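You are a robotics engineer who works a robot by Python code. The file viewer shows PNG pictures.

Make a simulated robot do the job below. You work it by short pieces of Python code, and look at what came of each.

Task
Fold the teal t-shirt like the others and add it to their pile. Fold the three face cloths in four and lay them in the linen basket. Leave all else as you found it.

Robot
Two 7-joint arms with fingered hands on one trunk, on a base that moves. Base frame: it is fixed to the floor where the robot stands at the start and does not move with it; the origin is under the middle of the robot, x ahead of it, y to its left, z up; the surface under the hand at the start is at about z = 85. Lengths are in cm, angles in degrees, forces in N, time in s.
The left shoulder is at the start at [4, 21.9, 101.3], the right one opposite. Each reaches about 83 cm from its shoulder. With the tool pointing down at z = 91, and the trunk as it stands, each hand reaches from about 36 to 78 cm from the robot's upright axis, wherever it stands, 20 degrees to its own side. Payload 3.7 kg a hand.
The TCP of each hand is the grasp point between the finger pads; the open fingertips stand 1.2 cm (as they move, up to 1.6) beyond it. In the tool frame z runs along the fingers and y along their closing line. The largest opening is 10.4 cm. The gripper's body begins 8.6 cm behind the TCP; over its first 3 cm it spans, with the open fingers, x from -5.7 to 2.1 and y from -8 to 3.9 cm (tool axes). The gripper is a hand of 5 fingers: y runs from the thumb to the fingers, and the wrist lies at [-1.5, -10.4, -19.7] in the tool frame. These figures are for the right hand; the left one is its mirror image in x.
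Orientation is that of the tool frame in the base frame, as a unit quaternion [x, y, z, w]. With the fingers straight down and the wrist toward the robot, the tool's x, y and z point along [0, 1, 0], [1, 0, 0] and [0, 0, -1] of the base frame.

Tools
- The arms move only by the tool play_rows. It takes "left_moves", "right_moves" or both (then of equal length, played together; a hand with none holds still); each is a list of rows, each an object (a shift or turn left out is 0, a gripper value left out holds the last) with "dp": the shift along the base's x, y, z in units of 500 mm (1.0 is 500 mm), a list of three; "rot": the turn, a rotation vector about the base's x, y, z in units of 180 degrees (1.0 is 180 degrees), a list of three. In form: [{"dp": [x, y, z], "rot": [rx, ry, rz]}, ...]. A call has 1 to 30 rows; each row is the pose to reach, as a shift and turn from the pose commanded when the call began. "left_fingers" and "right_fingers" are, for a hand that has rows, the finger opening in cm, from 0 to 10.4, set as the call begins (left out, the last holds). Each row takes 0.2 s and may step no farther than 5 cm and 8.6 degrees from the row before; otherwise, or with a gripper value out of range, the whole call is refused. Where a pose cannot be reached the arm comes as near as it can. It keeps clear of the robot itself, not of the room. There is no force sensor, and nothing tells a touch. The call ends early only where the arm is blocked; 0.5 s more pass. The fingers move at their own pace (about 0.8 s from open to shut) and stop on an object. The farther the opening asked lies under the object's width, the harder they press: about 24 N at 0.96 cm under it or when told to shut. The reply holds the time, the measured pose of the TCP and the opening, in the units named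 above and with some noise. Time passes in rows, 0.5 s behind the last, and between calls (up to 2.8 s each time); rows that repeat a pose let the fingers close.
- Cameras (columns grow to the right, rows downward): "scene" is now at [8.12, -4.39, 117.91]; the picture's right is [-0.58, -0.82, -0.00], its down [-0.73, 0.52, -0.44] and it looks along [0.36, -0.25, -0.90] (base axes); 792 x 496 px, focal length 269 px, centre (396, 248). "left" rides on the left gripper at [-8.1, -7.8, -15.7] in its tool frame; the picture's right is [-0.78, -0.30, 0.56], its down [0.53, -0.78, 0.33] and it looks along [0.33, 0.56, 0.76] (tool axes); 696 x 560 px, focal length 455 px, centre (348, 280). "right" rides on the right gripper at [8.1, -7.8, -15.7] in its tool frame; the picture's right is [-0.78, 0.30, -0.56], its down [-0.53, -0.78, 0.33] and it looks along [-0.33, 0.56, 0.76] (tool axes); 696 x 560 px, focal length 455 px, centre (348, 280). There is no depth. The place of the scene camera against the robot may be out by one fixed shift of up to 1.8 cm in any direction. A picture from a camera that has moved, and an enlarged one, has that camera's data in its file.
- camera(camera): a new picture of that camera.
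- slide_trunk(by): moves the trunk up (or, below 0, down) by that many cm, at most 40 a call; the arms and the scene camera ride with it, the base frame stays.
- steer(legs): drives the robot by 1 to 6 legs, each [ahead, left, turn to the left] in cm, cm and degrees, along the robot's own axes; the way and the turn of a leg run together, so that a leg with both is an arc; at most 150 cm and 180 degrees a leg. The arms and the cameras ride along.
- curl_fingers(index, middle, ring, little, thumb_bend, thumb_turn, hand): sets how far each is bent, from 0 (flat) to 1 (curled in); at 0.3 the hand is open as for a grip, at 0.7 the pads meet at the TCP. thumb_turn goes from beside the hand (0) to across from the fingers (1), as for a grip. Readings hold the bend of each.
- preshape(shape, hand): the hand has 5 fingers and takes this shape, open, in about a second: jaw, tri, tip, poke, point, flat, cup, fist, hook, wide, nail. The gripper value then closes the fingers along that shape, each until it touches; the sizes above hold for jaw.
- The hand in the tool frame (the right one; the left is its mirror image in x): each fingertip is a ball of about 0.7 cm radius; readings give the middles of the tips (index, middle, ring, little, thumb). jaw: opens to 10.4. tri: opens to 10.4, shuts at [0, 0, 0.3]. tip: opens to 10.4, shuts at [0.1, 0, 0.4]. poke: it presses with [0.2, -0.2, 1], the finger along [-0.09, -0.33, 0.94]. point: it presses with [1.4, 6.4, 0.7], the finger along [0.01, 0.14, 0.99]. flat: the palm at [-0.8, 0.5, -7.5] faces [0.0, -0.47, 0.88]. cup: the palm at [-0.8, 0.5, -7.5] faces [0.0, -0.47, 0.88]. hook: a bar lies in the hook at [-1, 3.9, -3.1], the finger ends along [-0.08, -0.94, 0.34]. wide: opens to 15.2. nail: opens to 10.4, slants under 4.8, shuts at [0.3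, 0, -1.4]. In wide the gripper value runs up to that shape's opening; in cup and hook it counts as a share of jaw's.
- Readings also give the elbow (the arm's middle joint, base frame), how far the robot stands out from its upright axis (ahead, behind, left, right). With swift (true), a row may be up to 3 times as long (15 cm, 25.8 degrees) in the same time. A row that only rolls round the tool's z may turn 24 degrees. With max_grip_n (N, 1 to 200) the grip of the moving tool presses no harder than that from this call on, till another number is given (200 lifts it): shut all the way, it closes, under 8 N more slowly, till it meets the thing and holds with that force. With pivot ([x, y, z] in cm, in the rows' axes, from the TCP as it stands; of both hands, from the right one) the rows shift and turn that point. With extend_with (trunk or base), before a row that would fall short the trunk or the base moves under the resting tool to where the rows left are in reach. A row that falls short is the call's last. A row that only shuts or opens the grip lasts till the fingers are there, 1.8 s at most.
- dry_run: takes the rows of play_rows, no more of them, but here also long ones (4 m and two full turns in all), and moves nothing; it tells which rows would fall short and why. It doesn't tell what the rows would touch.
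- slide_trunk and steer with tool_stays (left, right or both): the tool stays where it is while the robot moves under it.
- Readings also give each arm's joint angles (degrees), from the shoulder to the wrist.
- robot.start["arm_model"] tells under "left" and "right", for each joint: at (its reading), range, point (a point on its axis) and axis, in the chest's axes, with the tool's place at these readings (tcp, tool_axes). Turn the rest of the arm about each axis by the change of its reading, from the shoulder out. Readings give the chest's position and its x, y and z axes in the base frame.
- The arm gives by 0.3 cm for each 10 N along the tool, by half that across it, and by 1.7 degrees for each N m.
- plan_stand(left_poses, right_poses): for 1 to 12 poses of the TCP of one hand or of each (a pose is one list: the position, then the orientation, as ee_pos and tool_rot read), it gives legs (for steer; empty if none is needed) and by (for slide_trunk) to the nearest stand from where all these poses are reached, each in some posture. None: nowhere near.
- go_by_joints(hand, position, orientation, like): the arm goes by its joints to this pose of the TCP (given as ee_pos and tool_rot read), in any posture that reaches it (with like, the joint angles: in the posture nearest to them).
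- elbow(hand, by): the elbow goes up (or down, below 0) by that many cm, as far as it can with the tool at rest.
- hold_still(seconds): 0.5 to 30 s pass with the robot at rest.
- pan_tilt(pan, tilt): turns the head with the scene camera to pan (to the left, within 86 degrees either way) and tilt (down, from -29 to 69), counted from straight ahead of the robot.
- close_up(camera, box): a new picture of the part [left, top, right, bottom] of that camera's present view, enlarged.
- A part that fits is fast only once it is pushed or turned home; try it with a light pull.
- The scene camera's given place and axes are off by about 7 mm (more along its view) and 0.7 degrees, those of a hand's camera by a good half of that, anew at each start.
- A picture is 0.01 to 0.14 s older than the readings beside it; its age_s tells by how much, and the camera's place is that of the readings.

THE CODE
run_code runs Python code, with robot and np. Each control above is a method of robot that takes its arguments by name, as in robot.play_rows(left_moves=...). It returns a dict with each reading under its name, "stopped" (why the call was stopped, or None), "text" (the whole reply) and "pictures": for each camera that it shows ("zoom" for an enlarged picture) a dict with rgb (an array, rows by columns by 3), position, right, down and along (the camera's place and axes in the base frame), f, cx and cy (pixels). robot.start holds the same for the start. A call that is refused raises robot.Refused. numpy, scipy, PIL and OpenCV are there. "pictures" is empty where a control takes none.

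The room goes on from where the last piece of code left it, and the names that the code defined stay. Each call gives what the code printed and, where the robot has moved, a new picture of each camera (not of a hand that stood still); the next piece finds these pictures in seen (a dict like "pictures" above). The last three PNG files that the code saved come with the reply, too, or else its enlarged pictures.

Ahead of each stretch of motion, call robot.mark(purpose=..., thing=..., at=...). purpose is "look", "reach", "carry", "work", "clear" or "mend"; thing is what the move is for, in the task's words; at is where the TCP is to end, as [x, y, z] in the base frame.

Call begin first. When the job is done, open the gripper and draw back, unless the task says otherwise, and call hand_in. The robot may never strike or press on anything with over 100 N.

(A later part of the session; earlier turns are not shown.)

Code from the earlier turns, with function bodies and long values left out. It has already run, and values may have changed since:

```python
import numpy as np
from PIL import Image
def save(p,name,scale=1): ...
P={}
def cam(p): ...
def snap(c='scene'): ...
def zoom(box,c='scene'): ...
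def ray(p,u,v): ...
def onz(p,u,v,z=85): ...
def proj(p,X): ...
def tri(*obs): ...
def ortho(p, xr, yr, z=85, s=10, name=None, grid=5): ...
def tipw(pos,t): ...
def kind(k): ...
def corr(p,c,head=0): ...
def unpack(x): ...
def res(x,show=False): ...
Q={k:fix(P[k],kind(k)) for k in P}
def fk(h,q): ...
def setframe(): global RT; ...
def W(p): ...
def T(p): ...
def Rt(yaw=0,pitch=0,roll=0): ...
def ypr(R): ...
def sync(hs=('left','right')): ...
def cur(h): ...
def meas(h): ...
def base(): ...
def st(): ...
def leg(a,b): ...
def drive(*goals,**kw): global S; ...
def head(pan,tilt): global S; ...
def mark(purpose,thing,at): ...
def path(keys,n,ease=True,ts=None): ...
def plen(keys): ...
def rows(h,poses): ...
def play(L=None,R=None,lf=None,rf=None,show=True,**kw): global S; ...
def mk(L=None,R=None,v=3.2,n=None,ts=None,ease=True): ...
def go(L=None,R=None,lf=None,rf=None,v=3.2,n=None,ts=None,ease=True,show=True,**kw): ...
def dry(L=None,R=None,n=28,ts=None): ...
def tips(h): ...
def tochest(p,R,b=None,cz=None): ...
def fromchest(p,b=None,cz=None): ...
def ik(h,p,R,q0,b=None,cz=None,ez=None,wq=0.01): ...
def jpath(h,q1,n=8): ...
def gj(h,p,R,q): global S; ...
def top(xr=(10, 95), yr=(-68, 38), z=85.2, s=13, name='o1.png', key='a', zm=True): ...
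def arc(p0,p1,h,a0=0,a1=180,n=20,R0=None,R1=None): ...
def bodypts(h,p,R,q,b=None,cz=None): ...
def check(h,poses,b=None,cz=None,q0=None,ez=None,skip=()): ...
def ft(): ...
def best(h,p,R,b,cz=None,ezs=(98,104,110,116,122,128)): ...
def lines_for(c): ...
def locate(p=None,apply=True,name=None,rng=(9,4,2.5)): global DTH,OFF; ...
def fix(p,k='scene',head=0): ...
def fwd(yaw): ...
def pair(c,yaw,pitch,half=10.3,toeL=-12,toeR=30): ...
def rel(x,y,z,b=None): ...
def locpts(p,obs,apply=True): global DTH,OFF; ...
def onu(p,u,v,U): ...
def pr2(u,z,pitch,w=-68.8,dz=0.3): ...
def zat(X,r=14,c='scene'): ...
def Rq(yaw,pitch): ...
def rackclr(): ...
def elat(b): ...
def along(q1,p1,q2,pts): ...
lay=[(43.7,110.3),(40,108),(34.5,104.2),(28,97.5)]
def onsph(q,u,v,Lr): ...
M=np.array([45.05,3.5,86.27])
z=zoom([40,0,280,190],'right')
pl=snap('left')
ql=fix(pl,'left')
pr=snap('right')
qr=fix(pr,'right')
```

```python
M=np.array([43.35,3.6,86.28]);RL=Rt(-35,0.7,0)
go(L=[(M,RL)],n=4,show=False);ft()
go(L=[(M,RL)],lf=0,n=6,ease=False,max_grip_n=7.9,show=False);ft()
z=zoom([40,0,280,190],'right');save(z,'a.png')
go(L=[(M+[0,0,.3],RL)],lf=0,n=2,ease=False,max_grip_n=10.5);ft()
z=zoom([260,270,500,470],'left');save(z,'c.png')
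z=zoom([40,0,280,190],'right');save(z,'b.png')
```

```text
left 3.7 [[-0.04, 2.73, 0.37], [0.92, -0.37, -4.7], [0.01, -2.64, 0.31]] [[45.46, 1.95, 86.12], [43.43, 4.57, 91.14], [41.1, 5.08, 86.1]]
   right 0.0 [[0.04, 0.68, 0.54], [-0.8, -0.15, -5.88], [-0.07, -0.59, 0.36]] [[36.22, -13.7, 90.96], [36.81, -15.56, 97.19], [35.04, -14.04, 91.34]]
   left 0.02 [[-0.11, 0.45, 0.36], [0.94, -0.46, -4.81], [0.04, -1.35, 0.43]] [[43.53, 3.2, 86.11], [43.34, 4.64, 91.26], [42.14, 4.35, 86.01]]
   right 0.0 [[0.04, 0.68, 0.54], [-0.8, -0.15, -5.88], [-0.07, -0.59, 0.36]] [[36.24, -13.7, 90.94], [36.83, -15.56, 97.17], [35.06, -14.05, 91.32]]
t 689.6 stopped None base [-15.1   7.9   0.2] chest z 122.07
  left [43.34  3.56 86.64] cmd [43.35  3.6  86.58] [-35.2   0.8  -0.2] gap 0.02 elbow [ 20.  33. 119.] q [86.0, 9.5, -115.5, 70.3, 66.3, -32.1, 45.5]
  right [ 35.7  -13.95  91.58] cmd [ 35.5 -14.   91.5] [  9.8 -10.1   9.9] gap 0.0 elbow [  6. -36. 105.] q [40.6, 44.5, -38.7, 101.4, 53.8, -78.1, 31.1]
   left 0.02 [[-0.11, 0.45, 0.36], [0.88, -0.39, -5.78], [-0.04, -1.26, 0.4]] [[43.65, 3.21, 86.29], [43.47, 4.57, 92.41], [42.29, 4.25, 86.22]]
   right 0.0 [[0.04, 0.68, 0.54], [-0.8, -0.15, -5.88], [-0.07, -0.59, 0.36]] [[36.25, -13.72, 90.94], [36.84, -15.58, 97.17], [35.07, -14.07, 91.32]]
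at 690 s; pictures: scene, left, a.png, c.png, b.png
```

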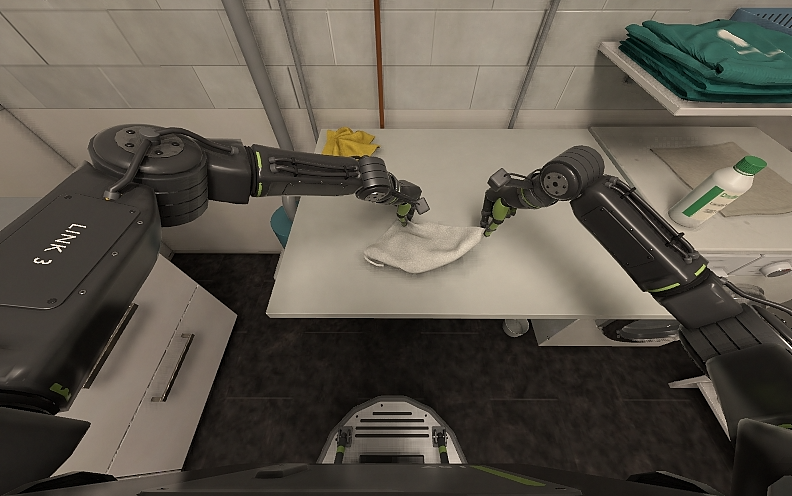

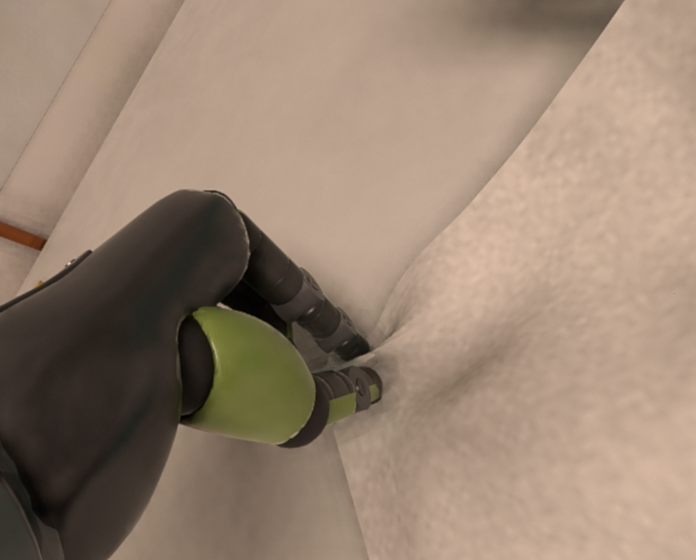

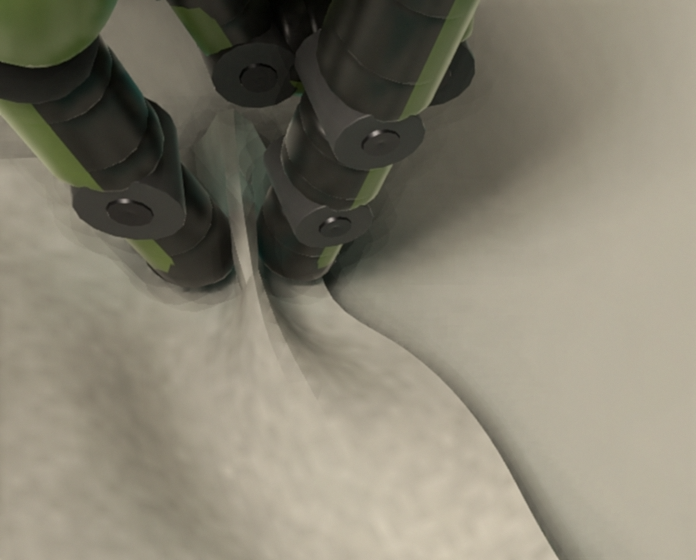

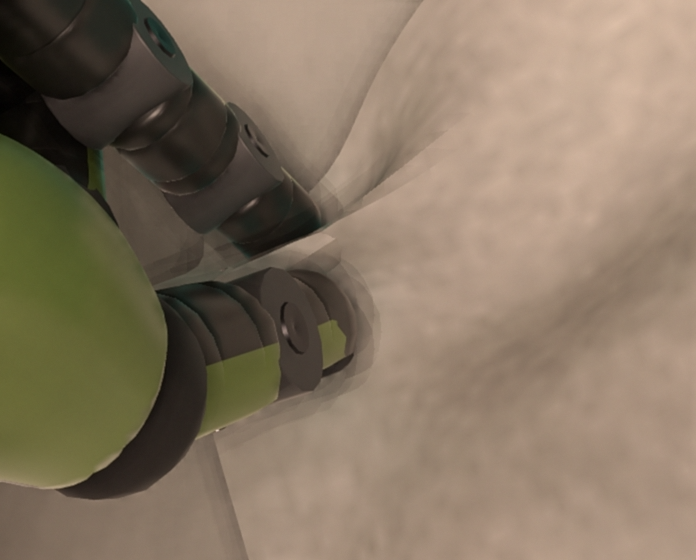

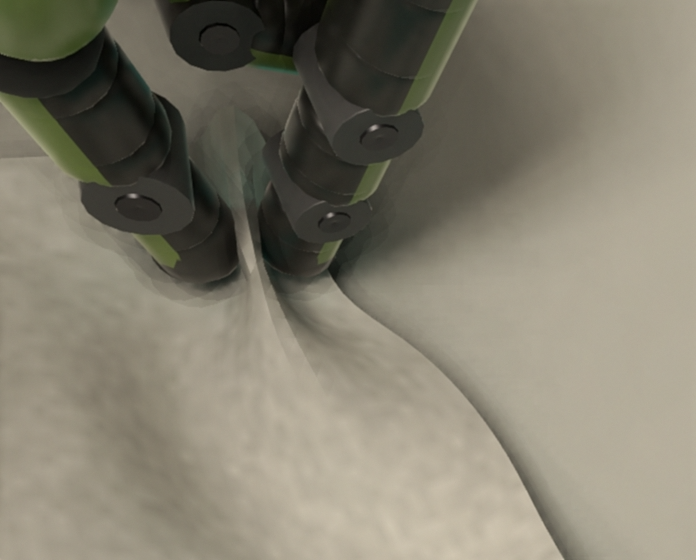

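```python
LP=[((43.8,6,96),Rt(-30,4,0)),((44.3,10,105),Rt(-20,9,0)),((44.5,12.7,111.5),Rt(-12,14,0))]
RP=[((38,-12,99),Rt(10,-3,7)),((42,-10,107.5),Rt(11,6,3)),((44.5,-8.8,114),Rt(12,13,0))]
check('left',LP);check('right',RP);dry(L=LP,R=RP,n=14)
mark('work','white face cloth',(44.5,-8.8,114))
go(L=LP,R=RP,n=14,max_grip_n=9.5);ft()
p,q=zat((44.5,2,103),22);save(p,'b.png');P['m1']=p;Q['m1']=q
```

```text
left [43.8  6.  96. ] [-30.   4.   0.] q [96, 16, -112, 81, 65, -39, 53] err 0.0 lim 35 el [20, 37, 124] (np.float64(17.9), 'thumbbase', 'table')
left [ 44.3  10.  105. ] [-20.   9.  -0.] q [105, 23, -110, 91, 62, -48, 64] err 0.0 lim 37 el [18, 41, 129] (np.float64(26.3), 'thumbbase', 'table')
left [ 44.5  12.7 111.5] [-12.  14.   0.] q [111, 27, -108, 96, 60, -56, 72] err 0.0 lim 39 el [16, 43, 132] (np.float64(32.2), 'thumbbase', 'table')
right [ 38 -12  99] [10. -3.  7.] q [49, 42, -38, 104, 51, -83, 33] err 0.0 lim 32 el [8, -34, 107] (np.float64(18.4), 'elbow', 'table')
right [ 42.  -10.  107.5] [11.  6.  3.] q [60, 37, -39, 102, 47, -86, 32] err 0.0 lim 29 el [12, -32, 110] (np.float64(20.1), 'elbow', 'table')
right [ 44.5  -8.8 114. ] [12. 13.  0.] q [67, 34, -40, 100, 44, -86, 30] err 0.0 lim 29 el [15, -31, 113] (np.float64(22.4), 'elbow', 'table')
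every row is in reach
left fingertips at the last pose, as now bent (base frame): [[42.2, 18.3, 111.3], [39.9, 19.5, 116.9], [39.7, 21.0, 117.6], [39.5, 22.3, 118.1], [40.6, 18.6, 110.8]]
right fingertips at the last pose, as now bent (base frame): [[45.5, -2.3, 113.7], [43.6, -4.0, 119.8], [43.9, -5.7, 120.4], [44.1, -6.9, 120.9], [44.4, -3.0, 113.5]]
t 693.0 stopped None base [-15.1   7.9   0.2] chest z 122.27
  left [ 44.22  12.79 111.55] cmd [ 44.5  12.7 111.5] [-12.   14.4  -0.2] gap 0.02 elbow [ 16.  43. 132.] q [111.8, 28.4, -107.8, 98.5, 58.6, -55.7, 73.3]
  right [ 44.56  -8.65 114.15] cmd [ 44.5  -8.8 114. ] [12.  12.9  0.2] gap 0.0 elbow [ 15. -30. 113.] q [67.2, 33.1, -39.3, 100.4, 43.7, -87.5, 30.9]
   left 0.02 [[-0.39, 0.45, 0.47], [0.92, -0.32, -5.88], [0.03, -1.14, 0.3]] [[44.68, 12.29, 111.21], [42.69, 14.08, 117.16], [43.22, 13.03, 110.98]]
   right 0.0 [[0.04, 0.68, 0.54], [-0.8, -0.15, -5.88], [-0.16, -0.68, 0.41]] [[45.32, -8.44, 113.78], [43.3, -9.75, 119.85], [44.03, -8.92, 113.6]]
at 694 s; pictures: scene, right, left, b.png
```

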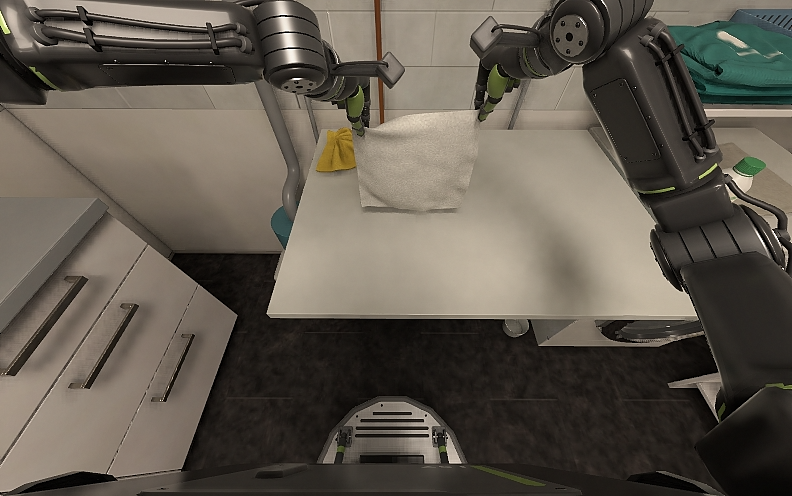

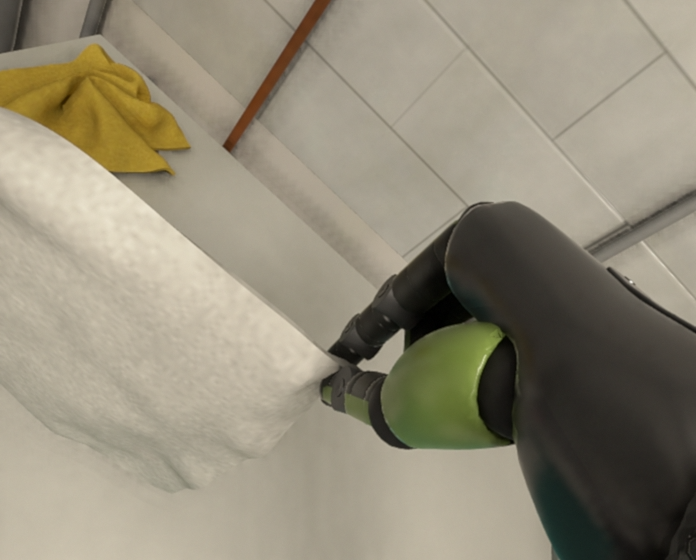

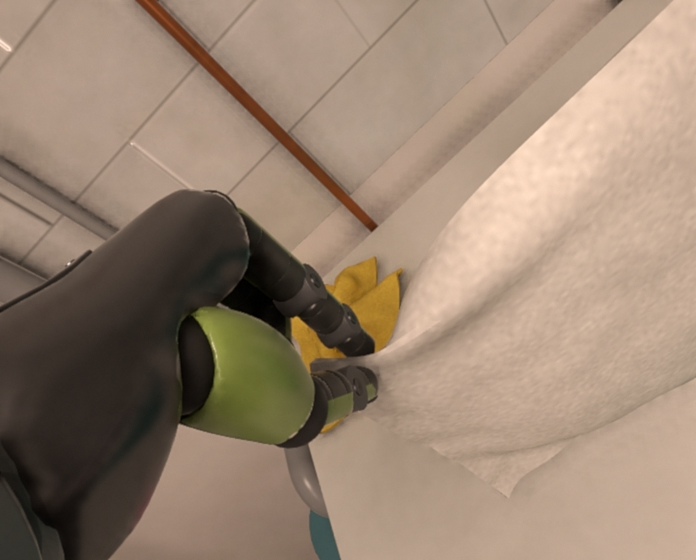

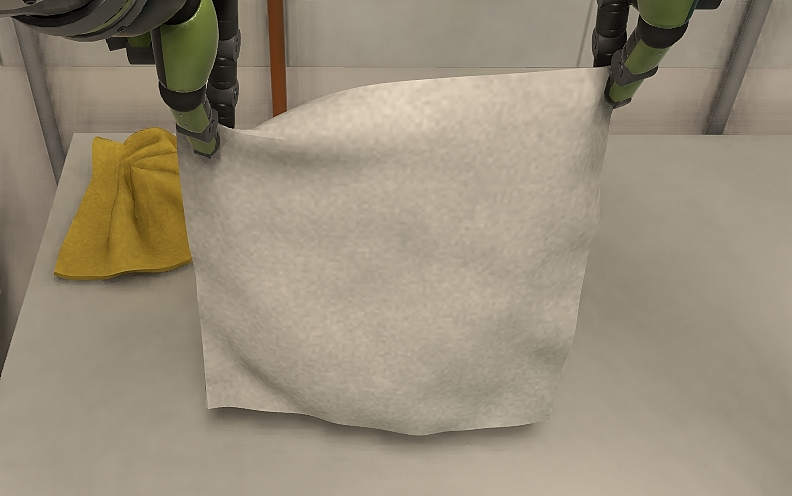

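```python
LL=[((u+du,12.9,z-dz),Rt(-12,pt,0)) for (u,z),du,dz,pt in zip(lay,(0,.5,1,.8),(3.1,3,2.8,2.8),(13,12,10,10))]
RL_=[((u,-8.9,z),Rt(10,pt,0)) for (u,z),pt in zip(lay,(12,10,8,4))]
check('left',LL+[((33,13,93.5),Rt(-10,18,0)),((39,13,88.3),Rt(-6,35,0))]);check('right',RL_)
mark('work','white face cloth',(28,-8.9,97.5))
go(L=LL,R=RL_,n=13)
q=top((22,55),(-20,24),z=85.4,s=18)
```

```text
left [ 43.7  12.9 107.2] [-12.  13.  -0.] q [107, 28, -110, 99, 54, -55, 77] err 0.0 lim 37 el [17, 43, 130] (np.float64(28.1), 'thumbbase', 'table')
left [ 40.5  12.9 105. ] [-12.  12.  -0.] q [106, 29, -110, 106, 50, -58, 83] err 0.0 lim 37 el [16, 44, 130] (np.float64(26.0), 'thumbbase', 'table')
left [ 35.5  12.9 101.4] [-12.  10.   0.] q [103, 31, -112, 116, 44, -63, 90] err 0.0 lim 28 el [16, 45, 128] (np.float64(22.6), 'thumbbase', 'table')
left [28.8 12.9 94.7] [-12.  10.   0.] q [94, 30, -116, 126, 28, -72, 103] err 0.0 lim 18 el [17, 44, 123] (np.float64(15.9), 'thumbbase', 'table')
left [33.  13.  93.5] [-10.  18.  -0.] q [90, 29, -118, 120, 16, -72, 107] err 0.0 lim 24 el [17, 44, 121] (np.float64(13.7), 'thumbbase', 'table')
left [39.  13.  88.3] [-6. 35.  0.] q [77, 23, -123, 104, -11, -76, 120] err 0.0 lim 24 el [18, 41, 115] (np.float64(5.8), 'thumbbase', 'table')
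right [ 43.7  -8.9 110.3] [10. 12.  0.] q [62, 35, -40, 103, 41, -85, 34] err 0.0 lim 30 el [13, -31, 111] (np.float64(20.6), 'elbow', 'table')
right [ 40.   -8.9 108. ] [10. 10. -0.] q [58, 38, -40, 111, 41, -88, 37] err 0.0 lim 27 el [12, -32, 110] (np.float64(19.7), 'elbow', 'table')
right [ 34.5  -8.9 104.2] [10.  8.  0.] q [50, 43, -40, 123, 40, -90, 43] err 0.0 lim 21 el [9, -34, 108] (np.float64(18.9), 'elbow', 'table')
right [28.  -8.9 97.5] [10.  4. -0.] q [38, 48, -43, 133, 34, -88, 50] err 0.0 lim 11 el [4, -37, 106] (np.float64(19.2), 'elbow', 'table')
t 697.8 stopped None base [-15.1   7.9   0.2] chest z 122.13
  left [28.69 13.   94.74] cmd [28.8 12.9 94.7] [-12.   10.1  -0.3] gap 0.02 elbow [ 17.  45. 124.] q [94.8, 31.2, -116.8, 127.3, 27.8, -71.7, 103.4]
  right [28.03 -8.81 97.5 ] cmd [28.  -8.9 97.5] [10.1  3.9  0. ] gap 0.0 elbow [  5. -36. 105.] q [38.8, 47.0, -43.6, 132.9, 34.1, -89.1, 50.3]
at 698 s; pictures: scene, right, left, o1.png
```

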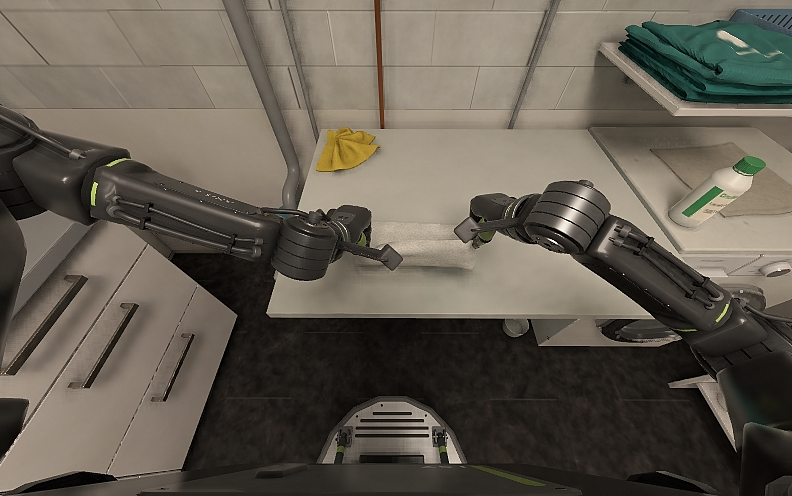

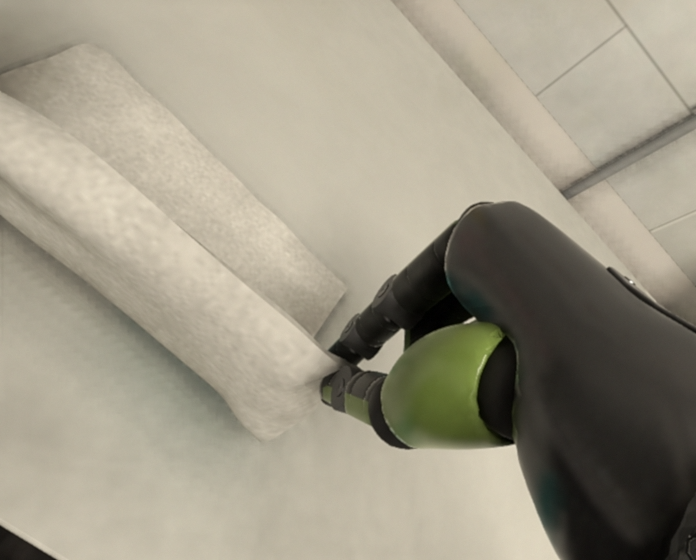

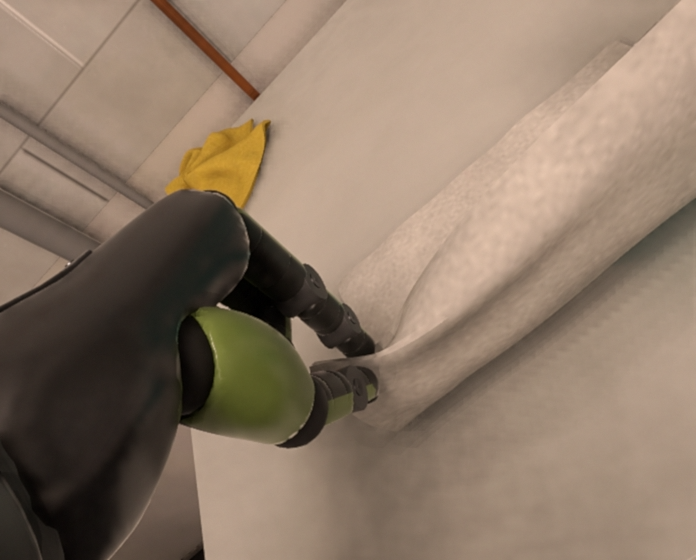

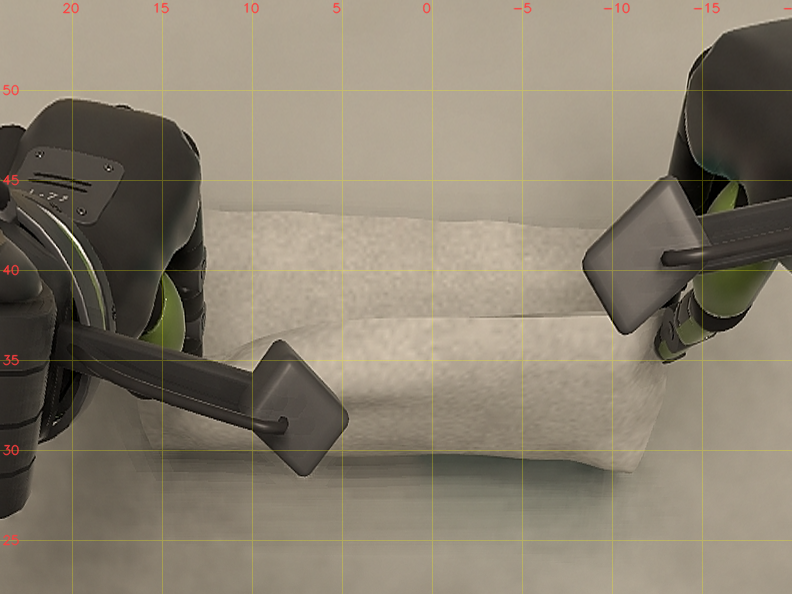

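```python
pr=snap('right');qr=fix(pr,'right');im=ortho(qr,(32,50),(-16,22),z=85.4,s=22,grid=2)
pl=snap('left');ql=fix(pl,'left');im2=ortho(ql,(32,50),(-16,22),z=85.4,s=22,grid=2)
def enh(im):
    a=im.astype(float);m=np.median(a[a.sum(2)>200],0);return np.clip((a-m)*2.5+150,0,255).astype(np.uint8)
Image.fromarray(np.vstack([enh(im),enh(im2)])).save('o1.png')
z=zoom([0,20,200,180],'right');save(z,'b.png')
```

```text
at 698 s; pictures: o1.png, b.png
```

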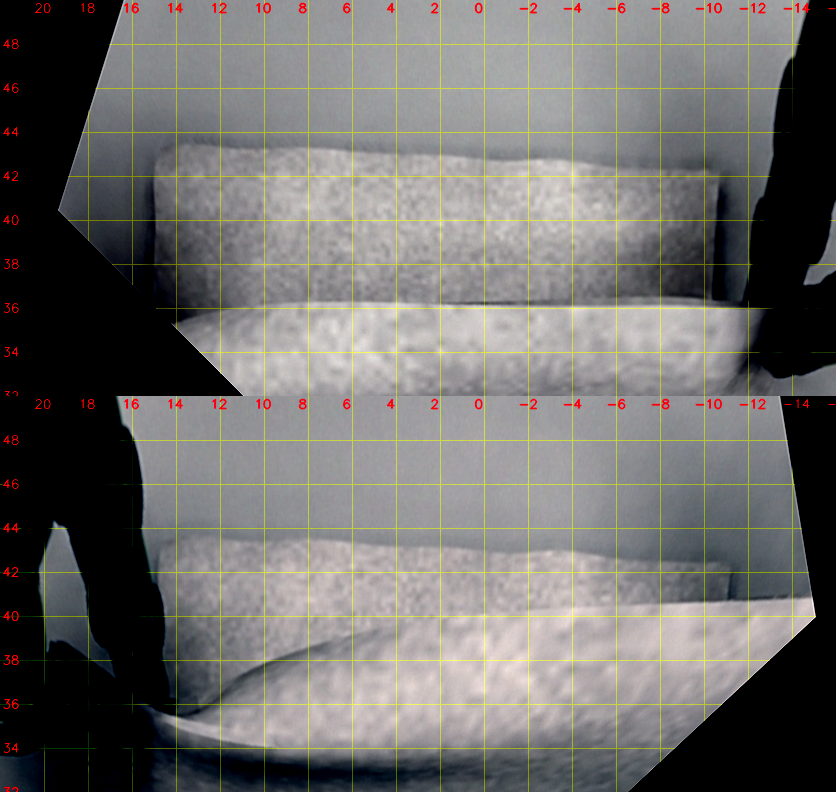

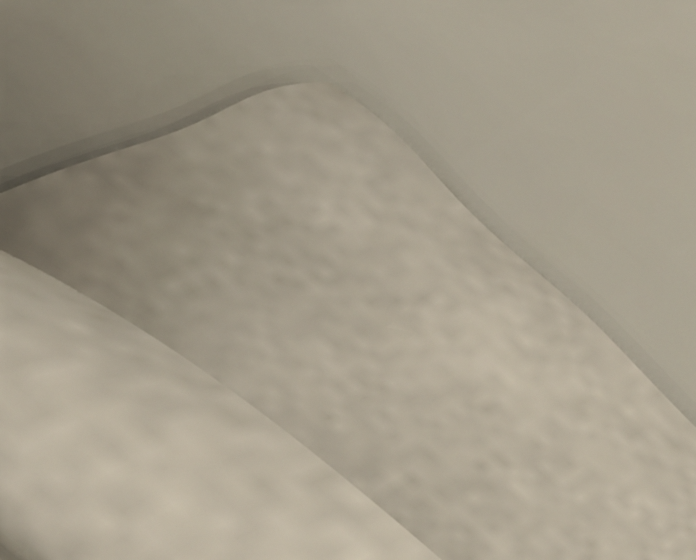

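```python
LB=[((32.4,12.8,94.3),Rt(-11,18,0)),((36.6,12.7,92.2),Rt(-8,27,0)),((39.0,12.7,88.8),Rt(-6,35,0))]
RB=[((33,-9.1,96.0),Rt(8,-8,0)),((38,-9.4,92.7),Rt(5,-20,0)),((41.3,-9.55,88.0),Rt(2,-32,0))]
mark('work','white face cloth',(41.3,-9.55,88))
go(L=LB,R=RB,n=11);ft()
q=top((22,55),(-20,24),z=85.8,s=18)
```

```text
t 700.9 stopped None base [-15.1   7.9   0.2] chest z 122.24
  left [38.84 12.8  88.73] cmd [39.  12.7 88.8] [-6.1 35.2 -0. ] gap 0.02 elbow [ 17.  41. 115.] q [77.5, 24.2, -121.9, 105.3, -11.2, -76.6, 118.9]
  right [41.43 -9.37 87.88] cmd [41.3  -9.55 88.  ] [  1.8 -32.2  -0. ] gap 0.0 elbow [ 16. -23. 108.] q [60.0, 18.7, -50.1, 58.7, 48.5, -92.6, 25.5]
   left 0.02 [[-0.28, 0.47, 0.43], [0.92, -0.32, -5.88], [0.07, -1.0, 0.28]] [[39.43, 12.46, 88.65], [35.3, 14.11, 93.35], [38.19, 12.94, 87.92]]
   right 0.0 [[0.04, 0.68, 0.54], [-0.8, -0.15, -5.88], [-0.22, -0.54, 0.27]] [[41.72, -9.32, 87.06], [44.46, -10.07, 92.93], [40.84, -9.61, 87.94]]
at 702 s; pictures: scene, right, left, o1.png
```

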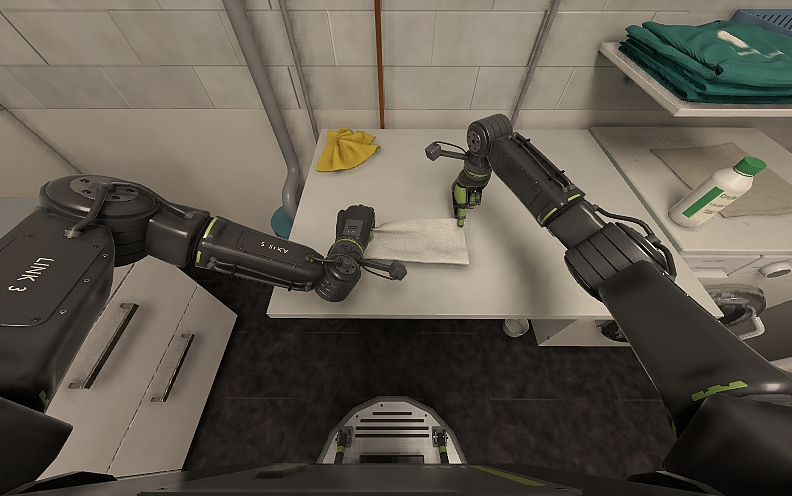

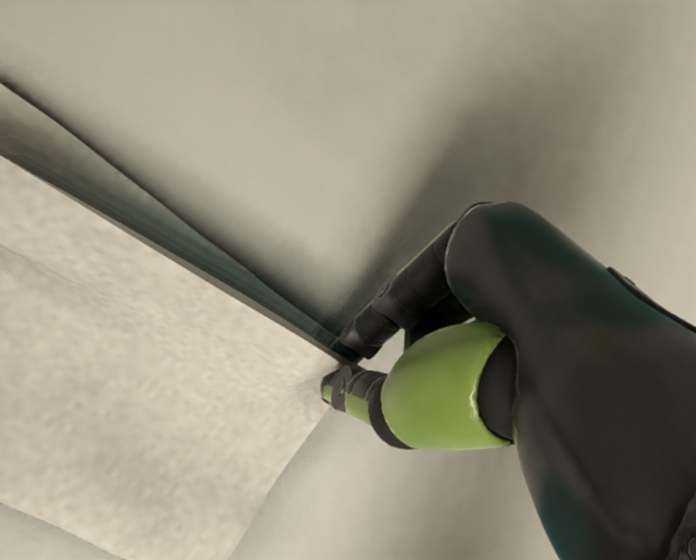

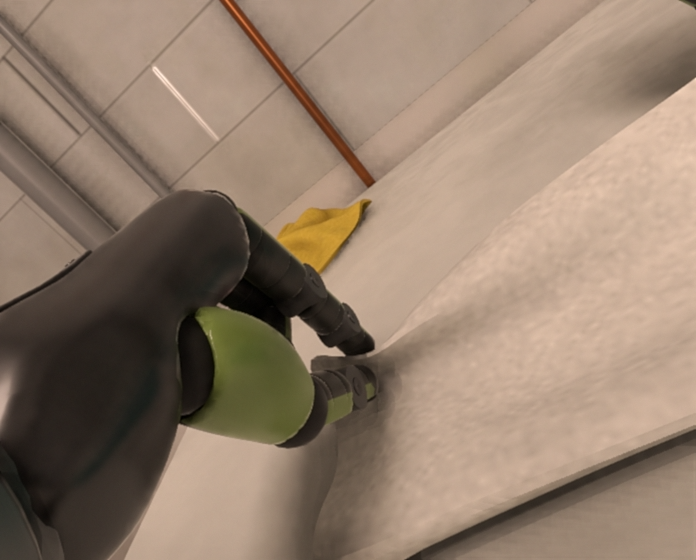

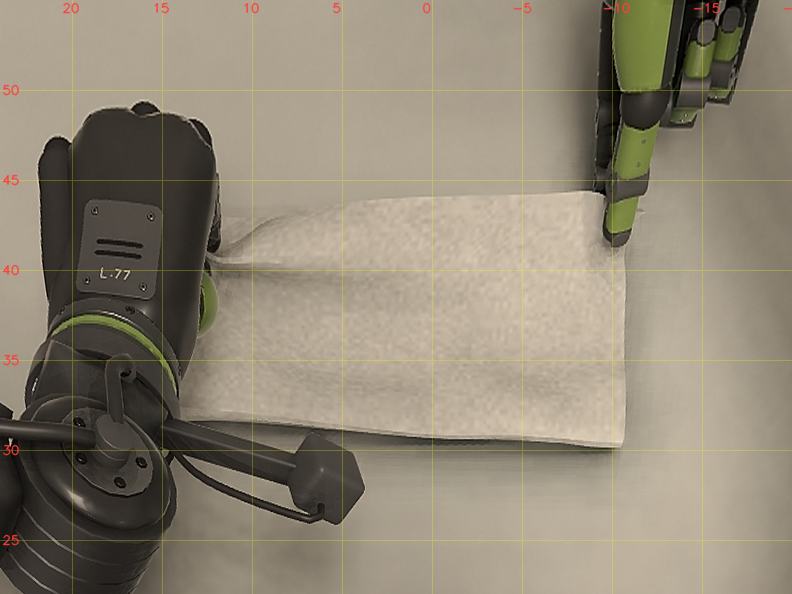

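```python
mark('clear','white face cloth',(43.6,-10.3,91))
go(L=[((39.3,12.7,89.6),Rt(-6,35,0)),((39.3,12.8,90.4),Rt(-6,35,0))],R=[((41.7,-9.6,88.7),Rt(2,-32,0)),((42.1,-9.7,89.2),Rt(2,-32,0))],lf=3.0,rf=2.6,n=3,ease=False,show=False)
go(L=[((38.5,13.5,93),Rt(-7,34,0)),((37,18,97),Rt(-10,30,0))],R=[((43.7,-10.2,91.2),Rt(5,-30,0)),((43,-9,95),Rt(18,-22,0))],n=5,ease=False,show=False)
LP=[((34,28,102),Rt(-15,24,0)),((30,35,104),Rt(-18,20,0))]
RP=[((40,-4,96),Rt(52,-10,0)),((37.6,2,91.5),Rt(87,0,0))]
mark('reach','white face cloth',(37.6,2,91.5))
go(L=LP,R=RP,rf=8.3,n=15);ft()
q=top((22,55),(-20,24),z=85.8,s=18)
```

```text
t 709.3 stopped None base [-15.1   7.9   0.2] chest z 122.38
  left [ 29.78  35.14 104.06] cmd [ 30.  35. 104.] [-18.1  20.2  -0.2] gap 3.03 elbow [ -7.  61. 123.] q [113.9, 86.2, -122.4, 132.4, 43.8, -35.9, 51.5]
  right [37.67  2.13 91.66] cmd [37.6  2.  91.5] [86.8 -0.1  0.2] gap 8.34 elbow [ 14. -24. 106.] q [53.8, 20.9, -46.9, 74.7, 77.5, -79.8, -50.1]
   left 3.03 [[-0.07, 2.24, 0.41], [0.85, -0.4, -4.7], [-0.04, -2.35, 0.27]] [[31.89, 34.38, 104.45], [28.15, 36.59, 108.33], [27.76, 35.76, 102.99]]
   right 8.34 [[0.03, 4.92, 0.41], [-0.79, -0.36, -4.77], [0.03, -4.97, 0.32]] [[37.92, 7.04, 91.24], [38.46, 1.73, 96.43], [37.36, -2.83, 91.35]]
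at 709 s; pictures: scene, right, left, o1.png
```

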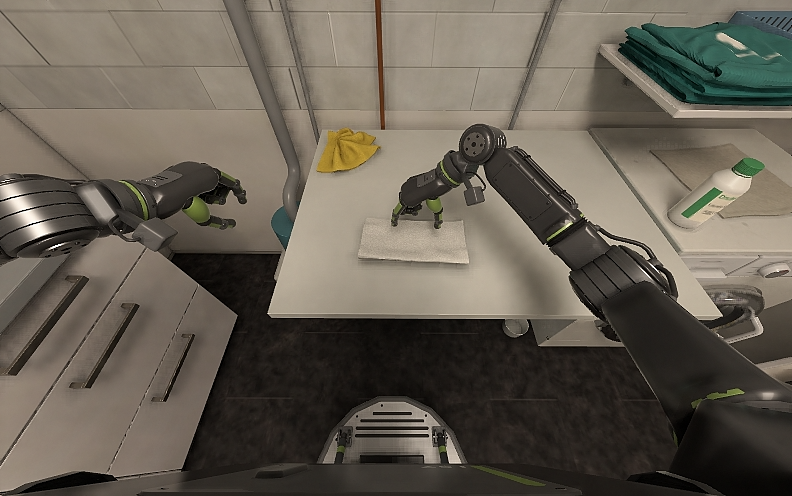

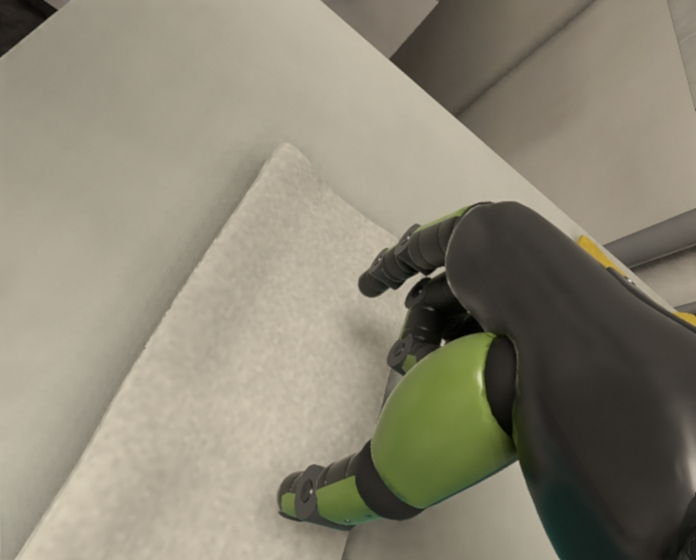

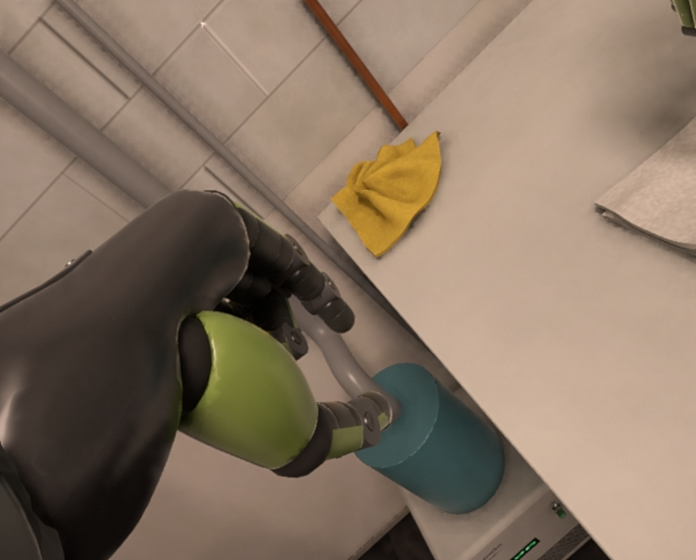

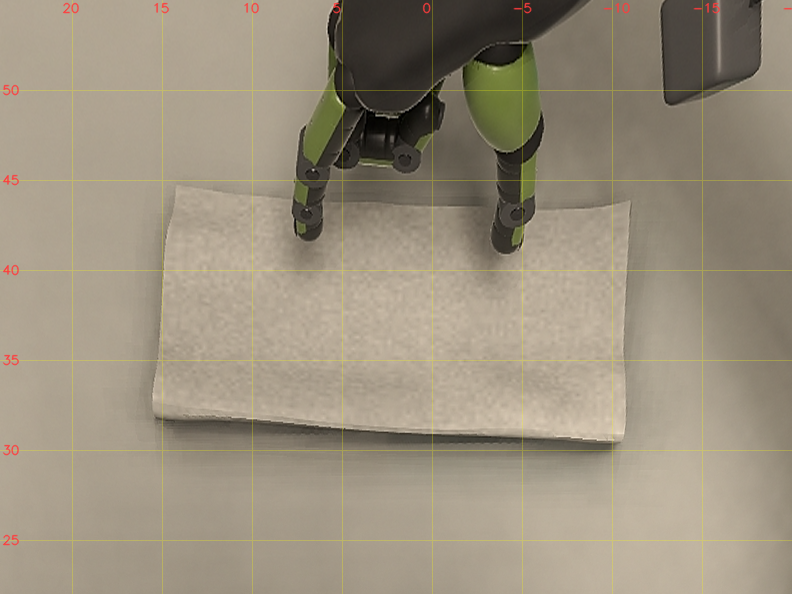

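```python
RR=Rt(87.5,0.6,0);tgt=np.array([37.1,2.0,86.62])
mark('reach','white face cloth',tgt)
go(R=[(tgt,RR)],n=5,show=False);ft()
mark('work','white face cloth',tgt)
go(R=[(tgt,RR)],rf=0,n=8,ease=False,max_grip_n=7.9);ft()
p,q=zat((37,2,87),13);save(p,'b.png')
```

```text
left 3.03 [[-0.07, 2.24, 0.41], [0.85, -0.4, -4.7], [-0.04, -2.35, 0.27]] [[31.85, 34.38, 104.46], [28.11, 36.61, 108.33], [27.72, 35.76, 103.0]]
   right 8.34 [[0.03, 4.92, 0.41], [-0.79, -0.36, -4.77], [0.03, -4.97, 0.32]] [[37.37, 6.97, 86.43], [37.9, 1.62, 91.58], [36.87, -2.91, 86.46]]
t 712.9 stopped None base [-15.1   7.9   0.2] chest z 122.38
  left [ 29.75  35.17 104.04] cmd [ 30.  35. 104.] [-18.   20.3  -0.5] gap 3.03 elbow [ -7.  61. 123.] q [113.8, 86.2, -122.4, 132.4, 43.8, -35.8, 51.5]
  right [37.17  2.05 86.82] cmd [37.1   2.   86.62] [87.1  0.3 -0.1] gap 3.92 elbow [ 13. -24. 104.] q [49.5, 20.4, -47.6, 71.9, 76.2, -75.3, -55.1]
   left 3.03 [[-0.07, 2.24, 0.41], [0.85, -0.4, -4.7], [-0.04, -2.35, 0.27]] [[31.86, 34.4, 104.43], [28.12, 36.63, 108.3], [27.73, 35.78, 102.97]]
   right 3.92 [[0.05, 2.42, 0.42], [-0.79, -0.36, -4.77], [-0.09, -3.01, 0.24]] [[37.24, 4.47, 86.41], [37.92, 1.62, 91.59], [37.1, -0.96, 86.56]]
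at 714 s; pictures: scene, right, b.png
```

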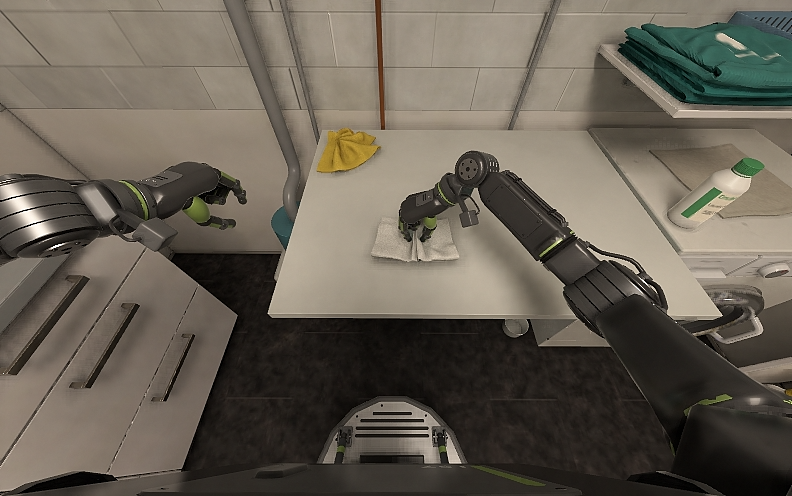

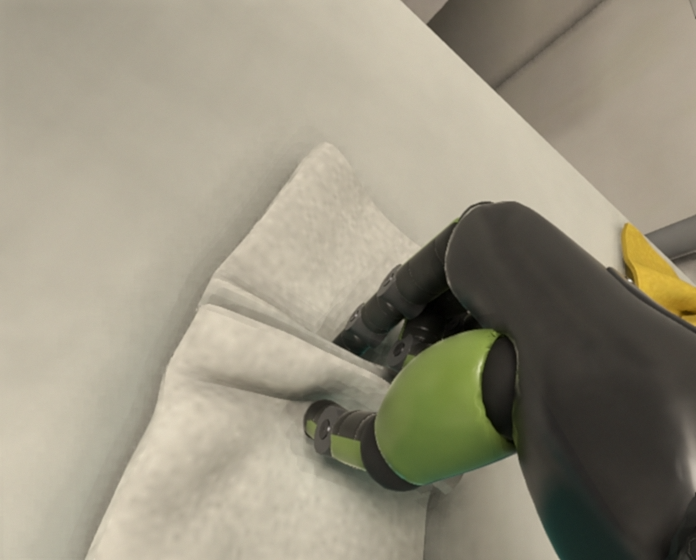

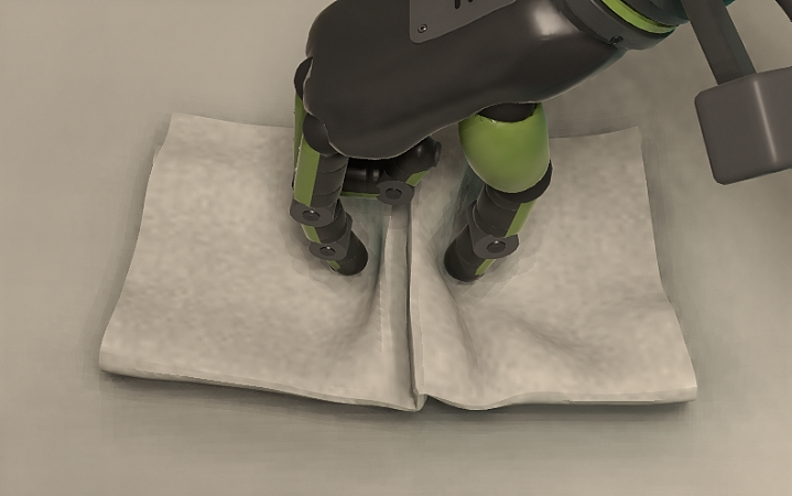

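```python
mark('mend','white face cloth',tgt)
go(R=[(tgt+[0,0,.08],RR)],rf=8.3,n=4,ease=False,max_grip_n=7.9);ft()
p,q=zat((37,2,87),13);save(p,'b.png')
```

```text
t 716.2 stopped None base [-15.1   7.9   0.2] chest z 122.38
  left [ 29.75  35.16 104.04] cmd [ 30.  35. 104.] [-18.   20.3  -0.5] gap 3.03 elbow [ -7.  61. 123.] q [113.8, 86.3, -122.4, 132.4, 43.8, -35.8, 51.5]
  right [37.11  2.06 86.84] cmd [37.1  2.  86.7] [87.1  0.3 -0.1] gap 8.06 elbow [ 13. -24. 104.] q [49.5, 20.5, -47.6, 72.3, 76.2, -75.4, -54.8]
   left 3.03 [[-0.07, 2.24, 0.41], [0.85, -0.4, -4.7], [-0.04, -2.35, 0.27]] [[31.86, 34.39, 104.43], [28.11, 36.62, 108.3], [27.73, 35.77, 102.97]]
   right 8.06 [[-0.01, 4.01, 0.42], [-0.78, -0.27, -4.98], [-0.01, -4.41, 0.38]] [[37.32, 6.06, 86.44], [37.86, 1.72, 91.82], [36.89, -2.35, 86.43]]
at 716 s; pictures: scene, right, b.png
```

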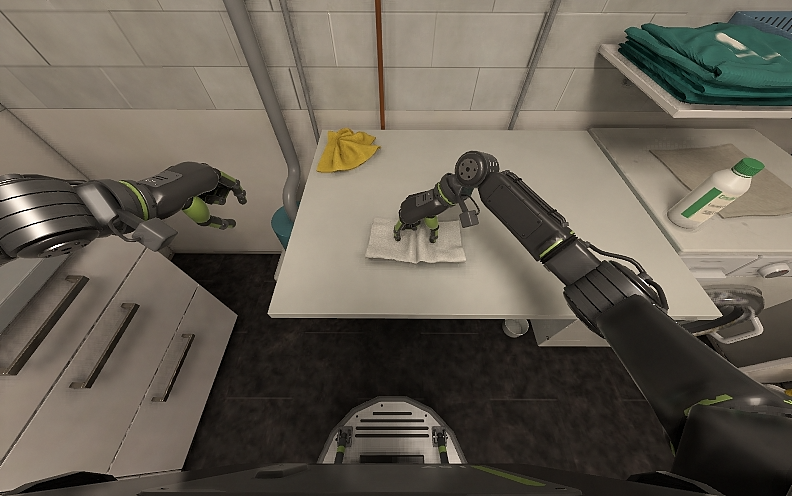

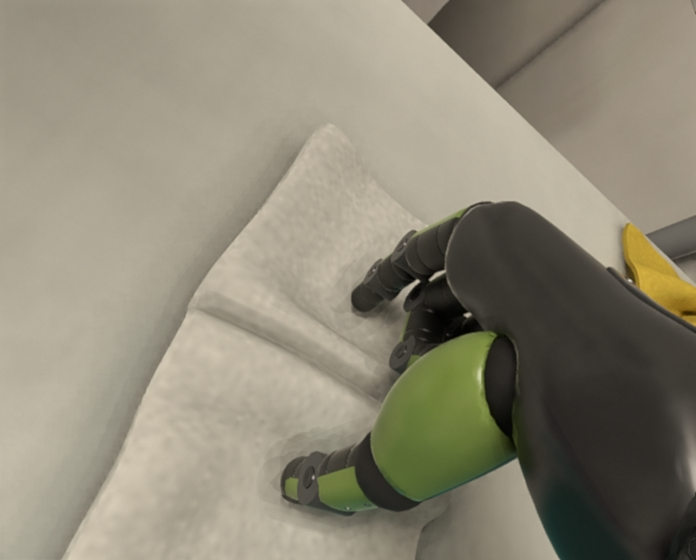

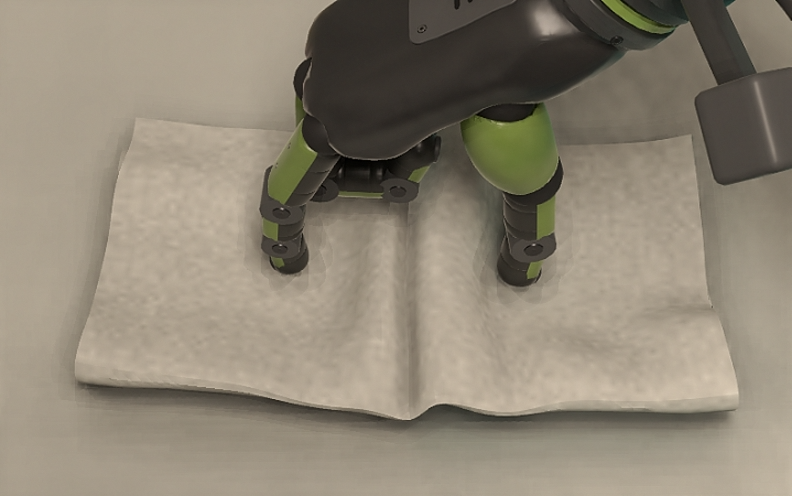

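```python
go(R=[(tgt+[0,0,.12],RR)],rf=10.0,n=3,ease=False,max_grip_n=12,show=False);ft()
p,q=zat((37,2,87),13);save(p,'a.png')
go(R=[(tgt+[0,0,1.6],RR)],n=2,show=False)
go(R=[(tgt+[0,0,1.8],RR)],rf=6.8,n=2);ft()
q=top((25,50),(-16,20),z=85.8,s=22)
```

```text
left 3.03 [[-0.07, 2.24, 0.41], [0.85, -0.4, -4.7], [-0.04, -2.35, 0.27]] [[31.87, 34.39, 104.43], [28.12, 36.62, 108.3], [27.74, 35.77, 102.97]]
   right 9.19 [[0.03, 5.67, 0.27], [-0.78, -0.31, -4.76], [0.14, -5.86, 0.23]] [[37.35, 7.73, 86.55], [37.86, 1.69, 91.55], [36.68, -3.78, 86.53]]
t 720.9 stopped None base [-15.1   7.9   0.2] chest z 122.38
  left [ 29.76  35.16 104.03] cmd [ 30.  35. 104.] [-18.   20.3  -0.5] gap 3.03 elbow [ -7.  61. 123.] q [113.8, 86.3, -122.4, 132.4, 43.8, -35.8, 51.5]
  right [37.03  2.15 88.56] cmd [37.1   2.   88.42] [87.2  0.3 -0.1] gap 7.08 elbow [ 13. -24. 105.] q [50.6, 20.8, -47.2, 73.9, 76.5, -76.9, -53.0]
   left 3.03 [[-0.07, 2.24, 0.41], [0.85, -0.4, -4.7], [-0.04, -2.35, 0.27]] [[31.87, 34.39, 104.42], [28.12, 36.62, 108.29], [27.74, 35.77, 102.96]]
   right 7.08 [[0.03, 4.04, 0.42], [-0.78, -0.31, -4.76], [0.0, -4.41, 0.35]] [[37.2, 6.19, 88.16], [37.78, 1.77, 93.32], [36.82, -2.25, 88.18]]
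at 721 s; pictures: scene, right, a.png, o1.png
```

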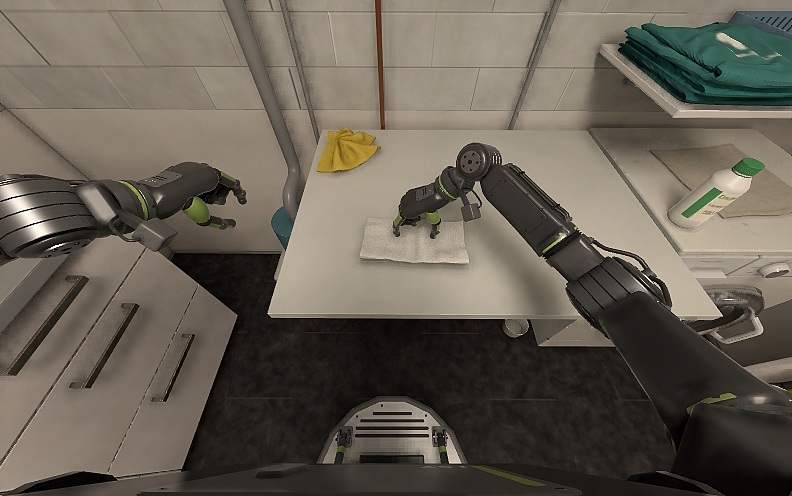

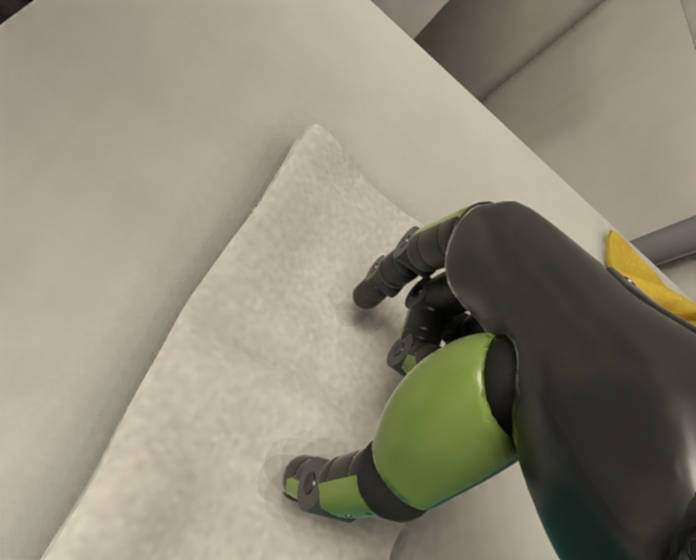

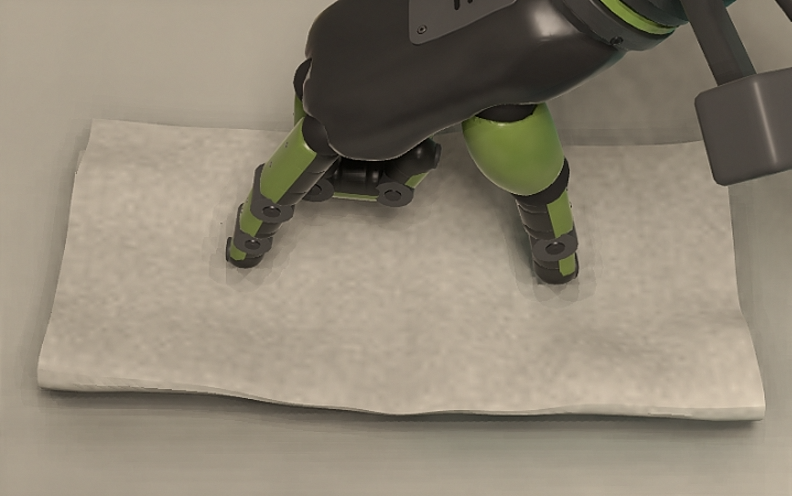

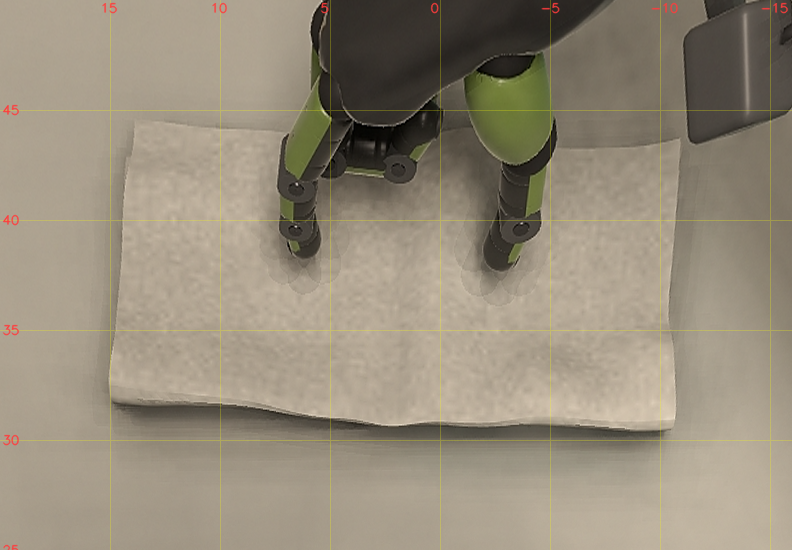

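```python
tgt=np.array([37.1,1.9,86.75])
go(R=[(tgt,RR)],n=3,show=False);ft()
go(R=[(tgt,RR)],rf=4.5,n=4,ease=False,max_grip_n=7.9);ft()
p,q=zat((37,2,87),13);save(p,'b.png')
```

```text
left 3.03 [[-0.07, 2.24, 0.41], [0.85, -0.4, -4.7], [-0.04, -2.35, 0.27]] [[31.85, 34.4, 104.43], [28.11, 36.63, 108.3], [27.72, 35.77, 102.97]]
   right 6.98 [[0.03, 4.04, 0.42], [-0.84, -0.3, -4.67], [0.1, -4.23, 0.28]] [[37.42, 6.08, 86.43], [38.06, 1.67, 91.5], [36.93, -2.18, 86.52]]
t 723.3 stopped None base [-15.1   7.9   0.2] chest z 122.38
  left [ 29.75  35.16 104.04] cmd [ 30.  35. 104.] [-18.   20.3  -0.5] gap 3.03 elbow [ -7.  61. 123.] q [113.8, 86.3, -122.4, 132.4, 43.8, -35.8, 51.5]
  right [37.25  2.03 86.83] cmd [37.1   1.9  86.75] [87.1  0.3 -0.1] gap 3.21 elbow [ 13. -24. 104.] q [49.5, 20.4, -47.4, 72.0, 76.2, -75.5, -55.0]
   left 3.03 [[-0.07, 2.24, 0.41], [0.85, -0.4, -4.7], [-0.04, -2.35, 0.27]] [[31.86, 34.39, 104.43], [28.11, 36.62, 108.3], [27.73, 35.77, 102.97]]
   right 3.21 [[0.04, 2.08, 0.39], [-0.87, -0.34, -5.44], [-0.07, -2.24, 0.2]] [[37.32, 4.11, 86.45], [38.09, 1.61, 92.27], [37.21, -0.21, 86.62]]
at 723 s; pictures: scene, right, b.png
```

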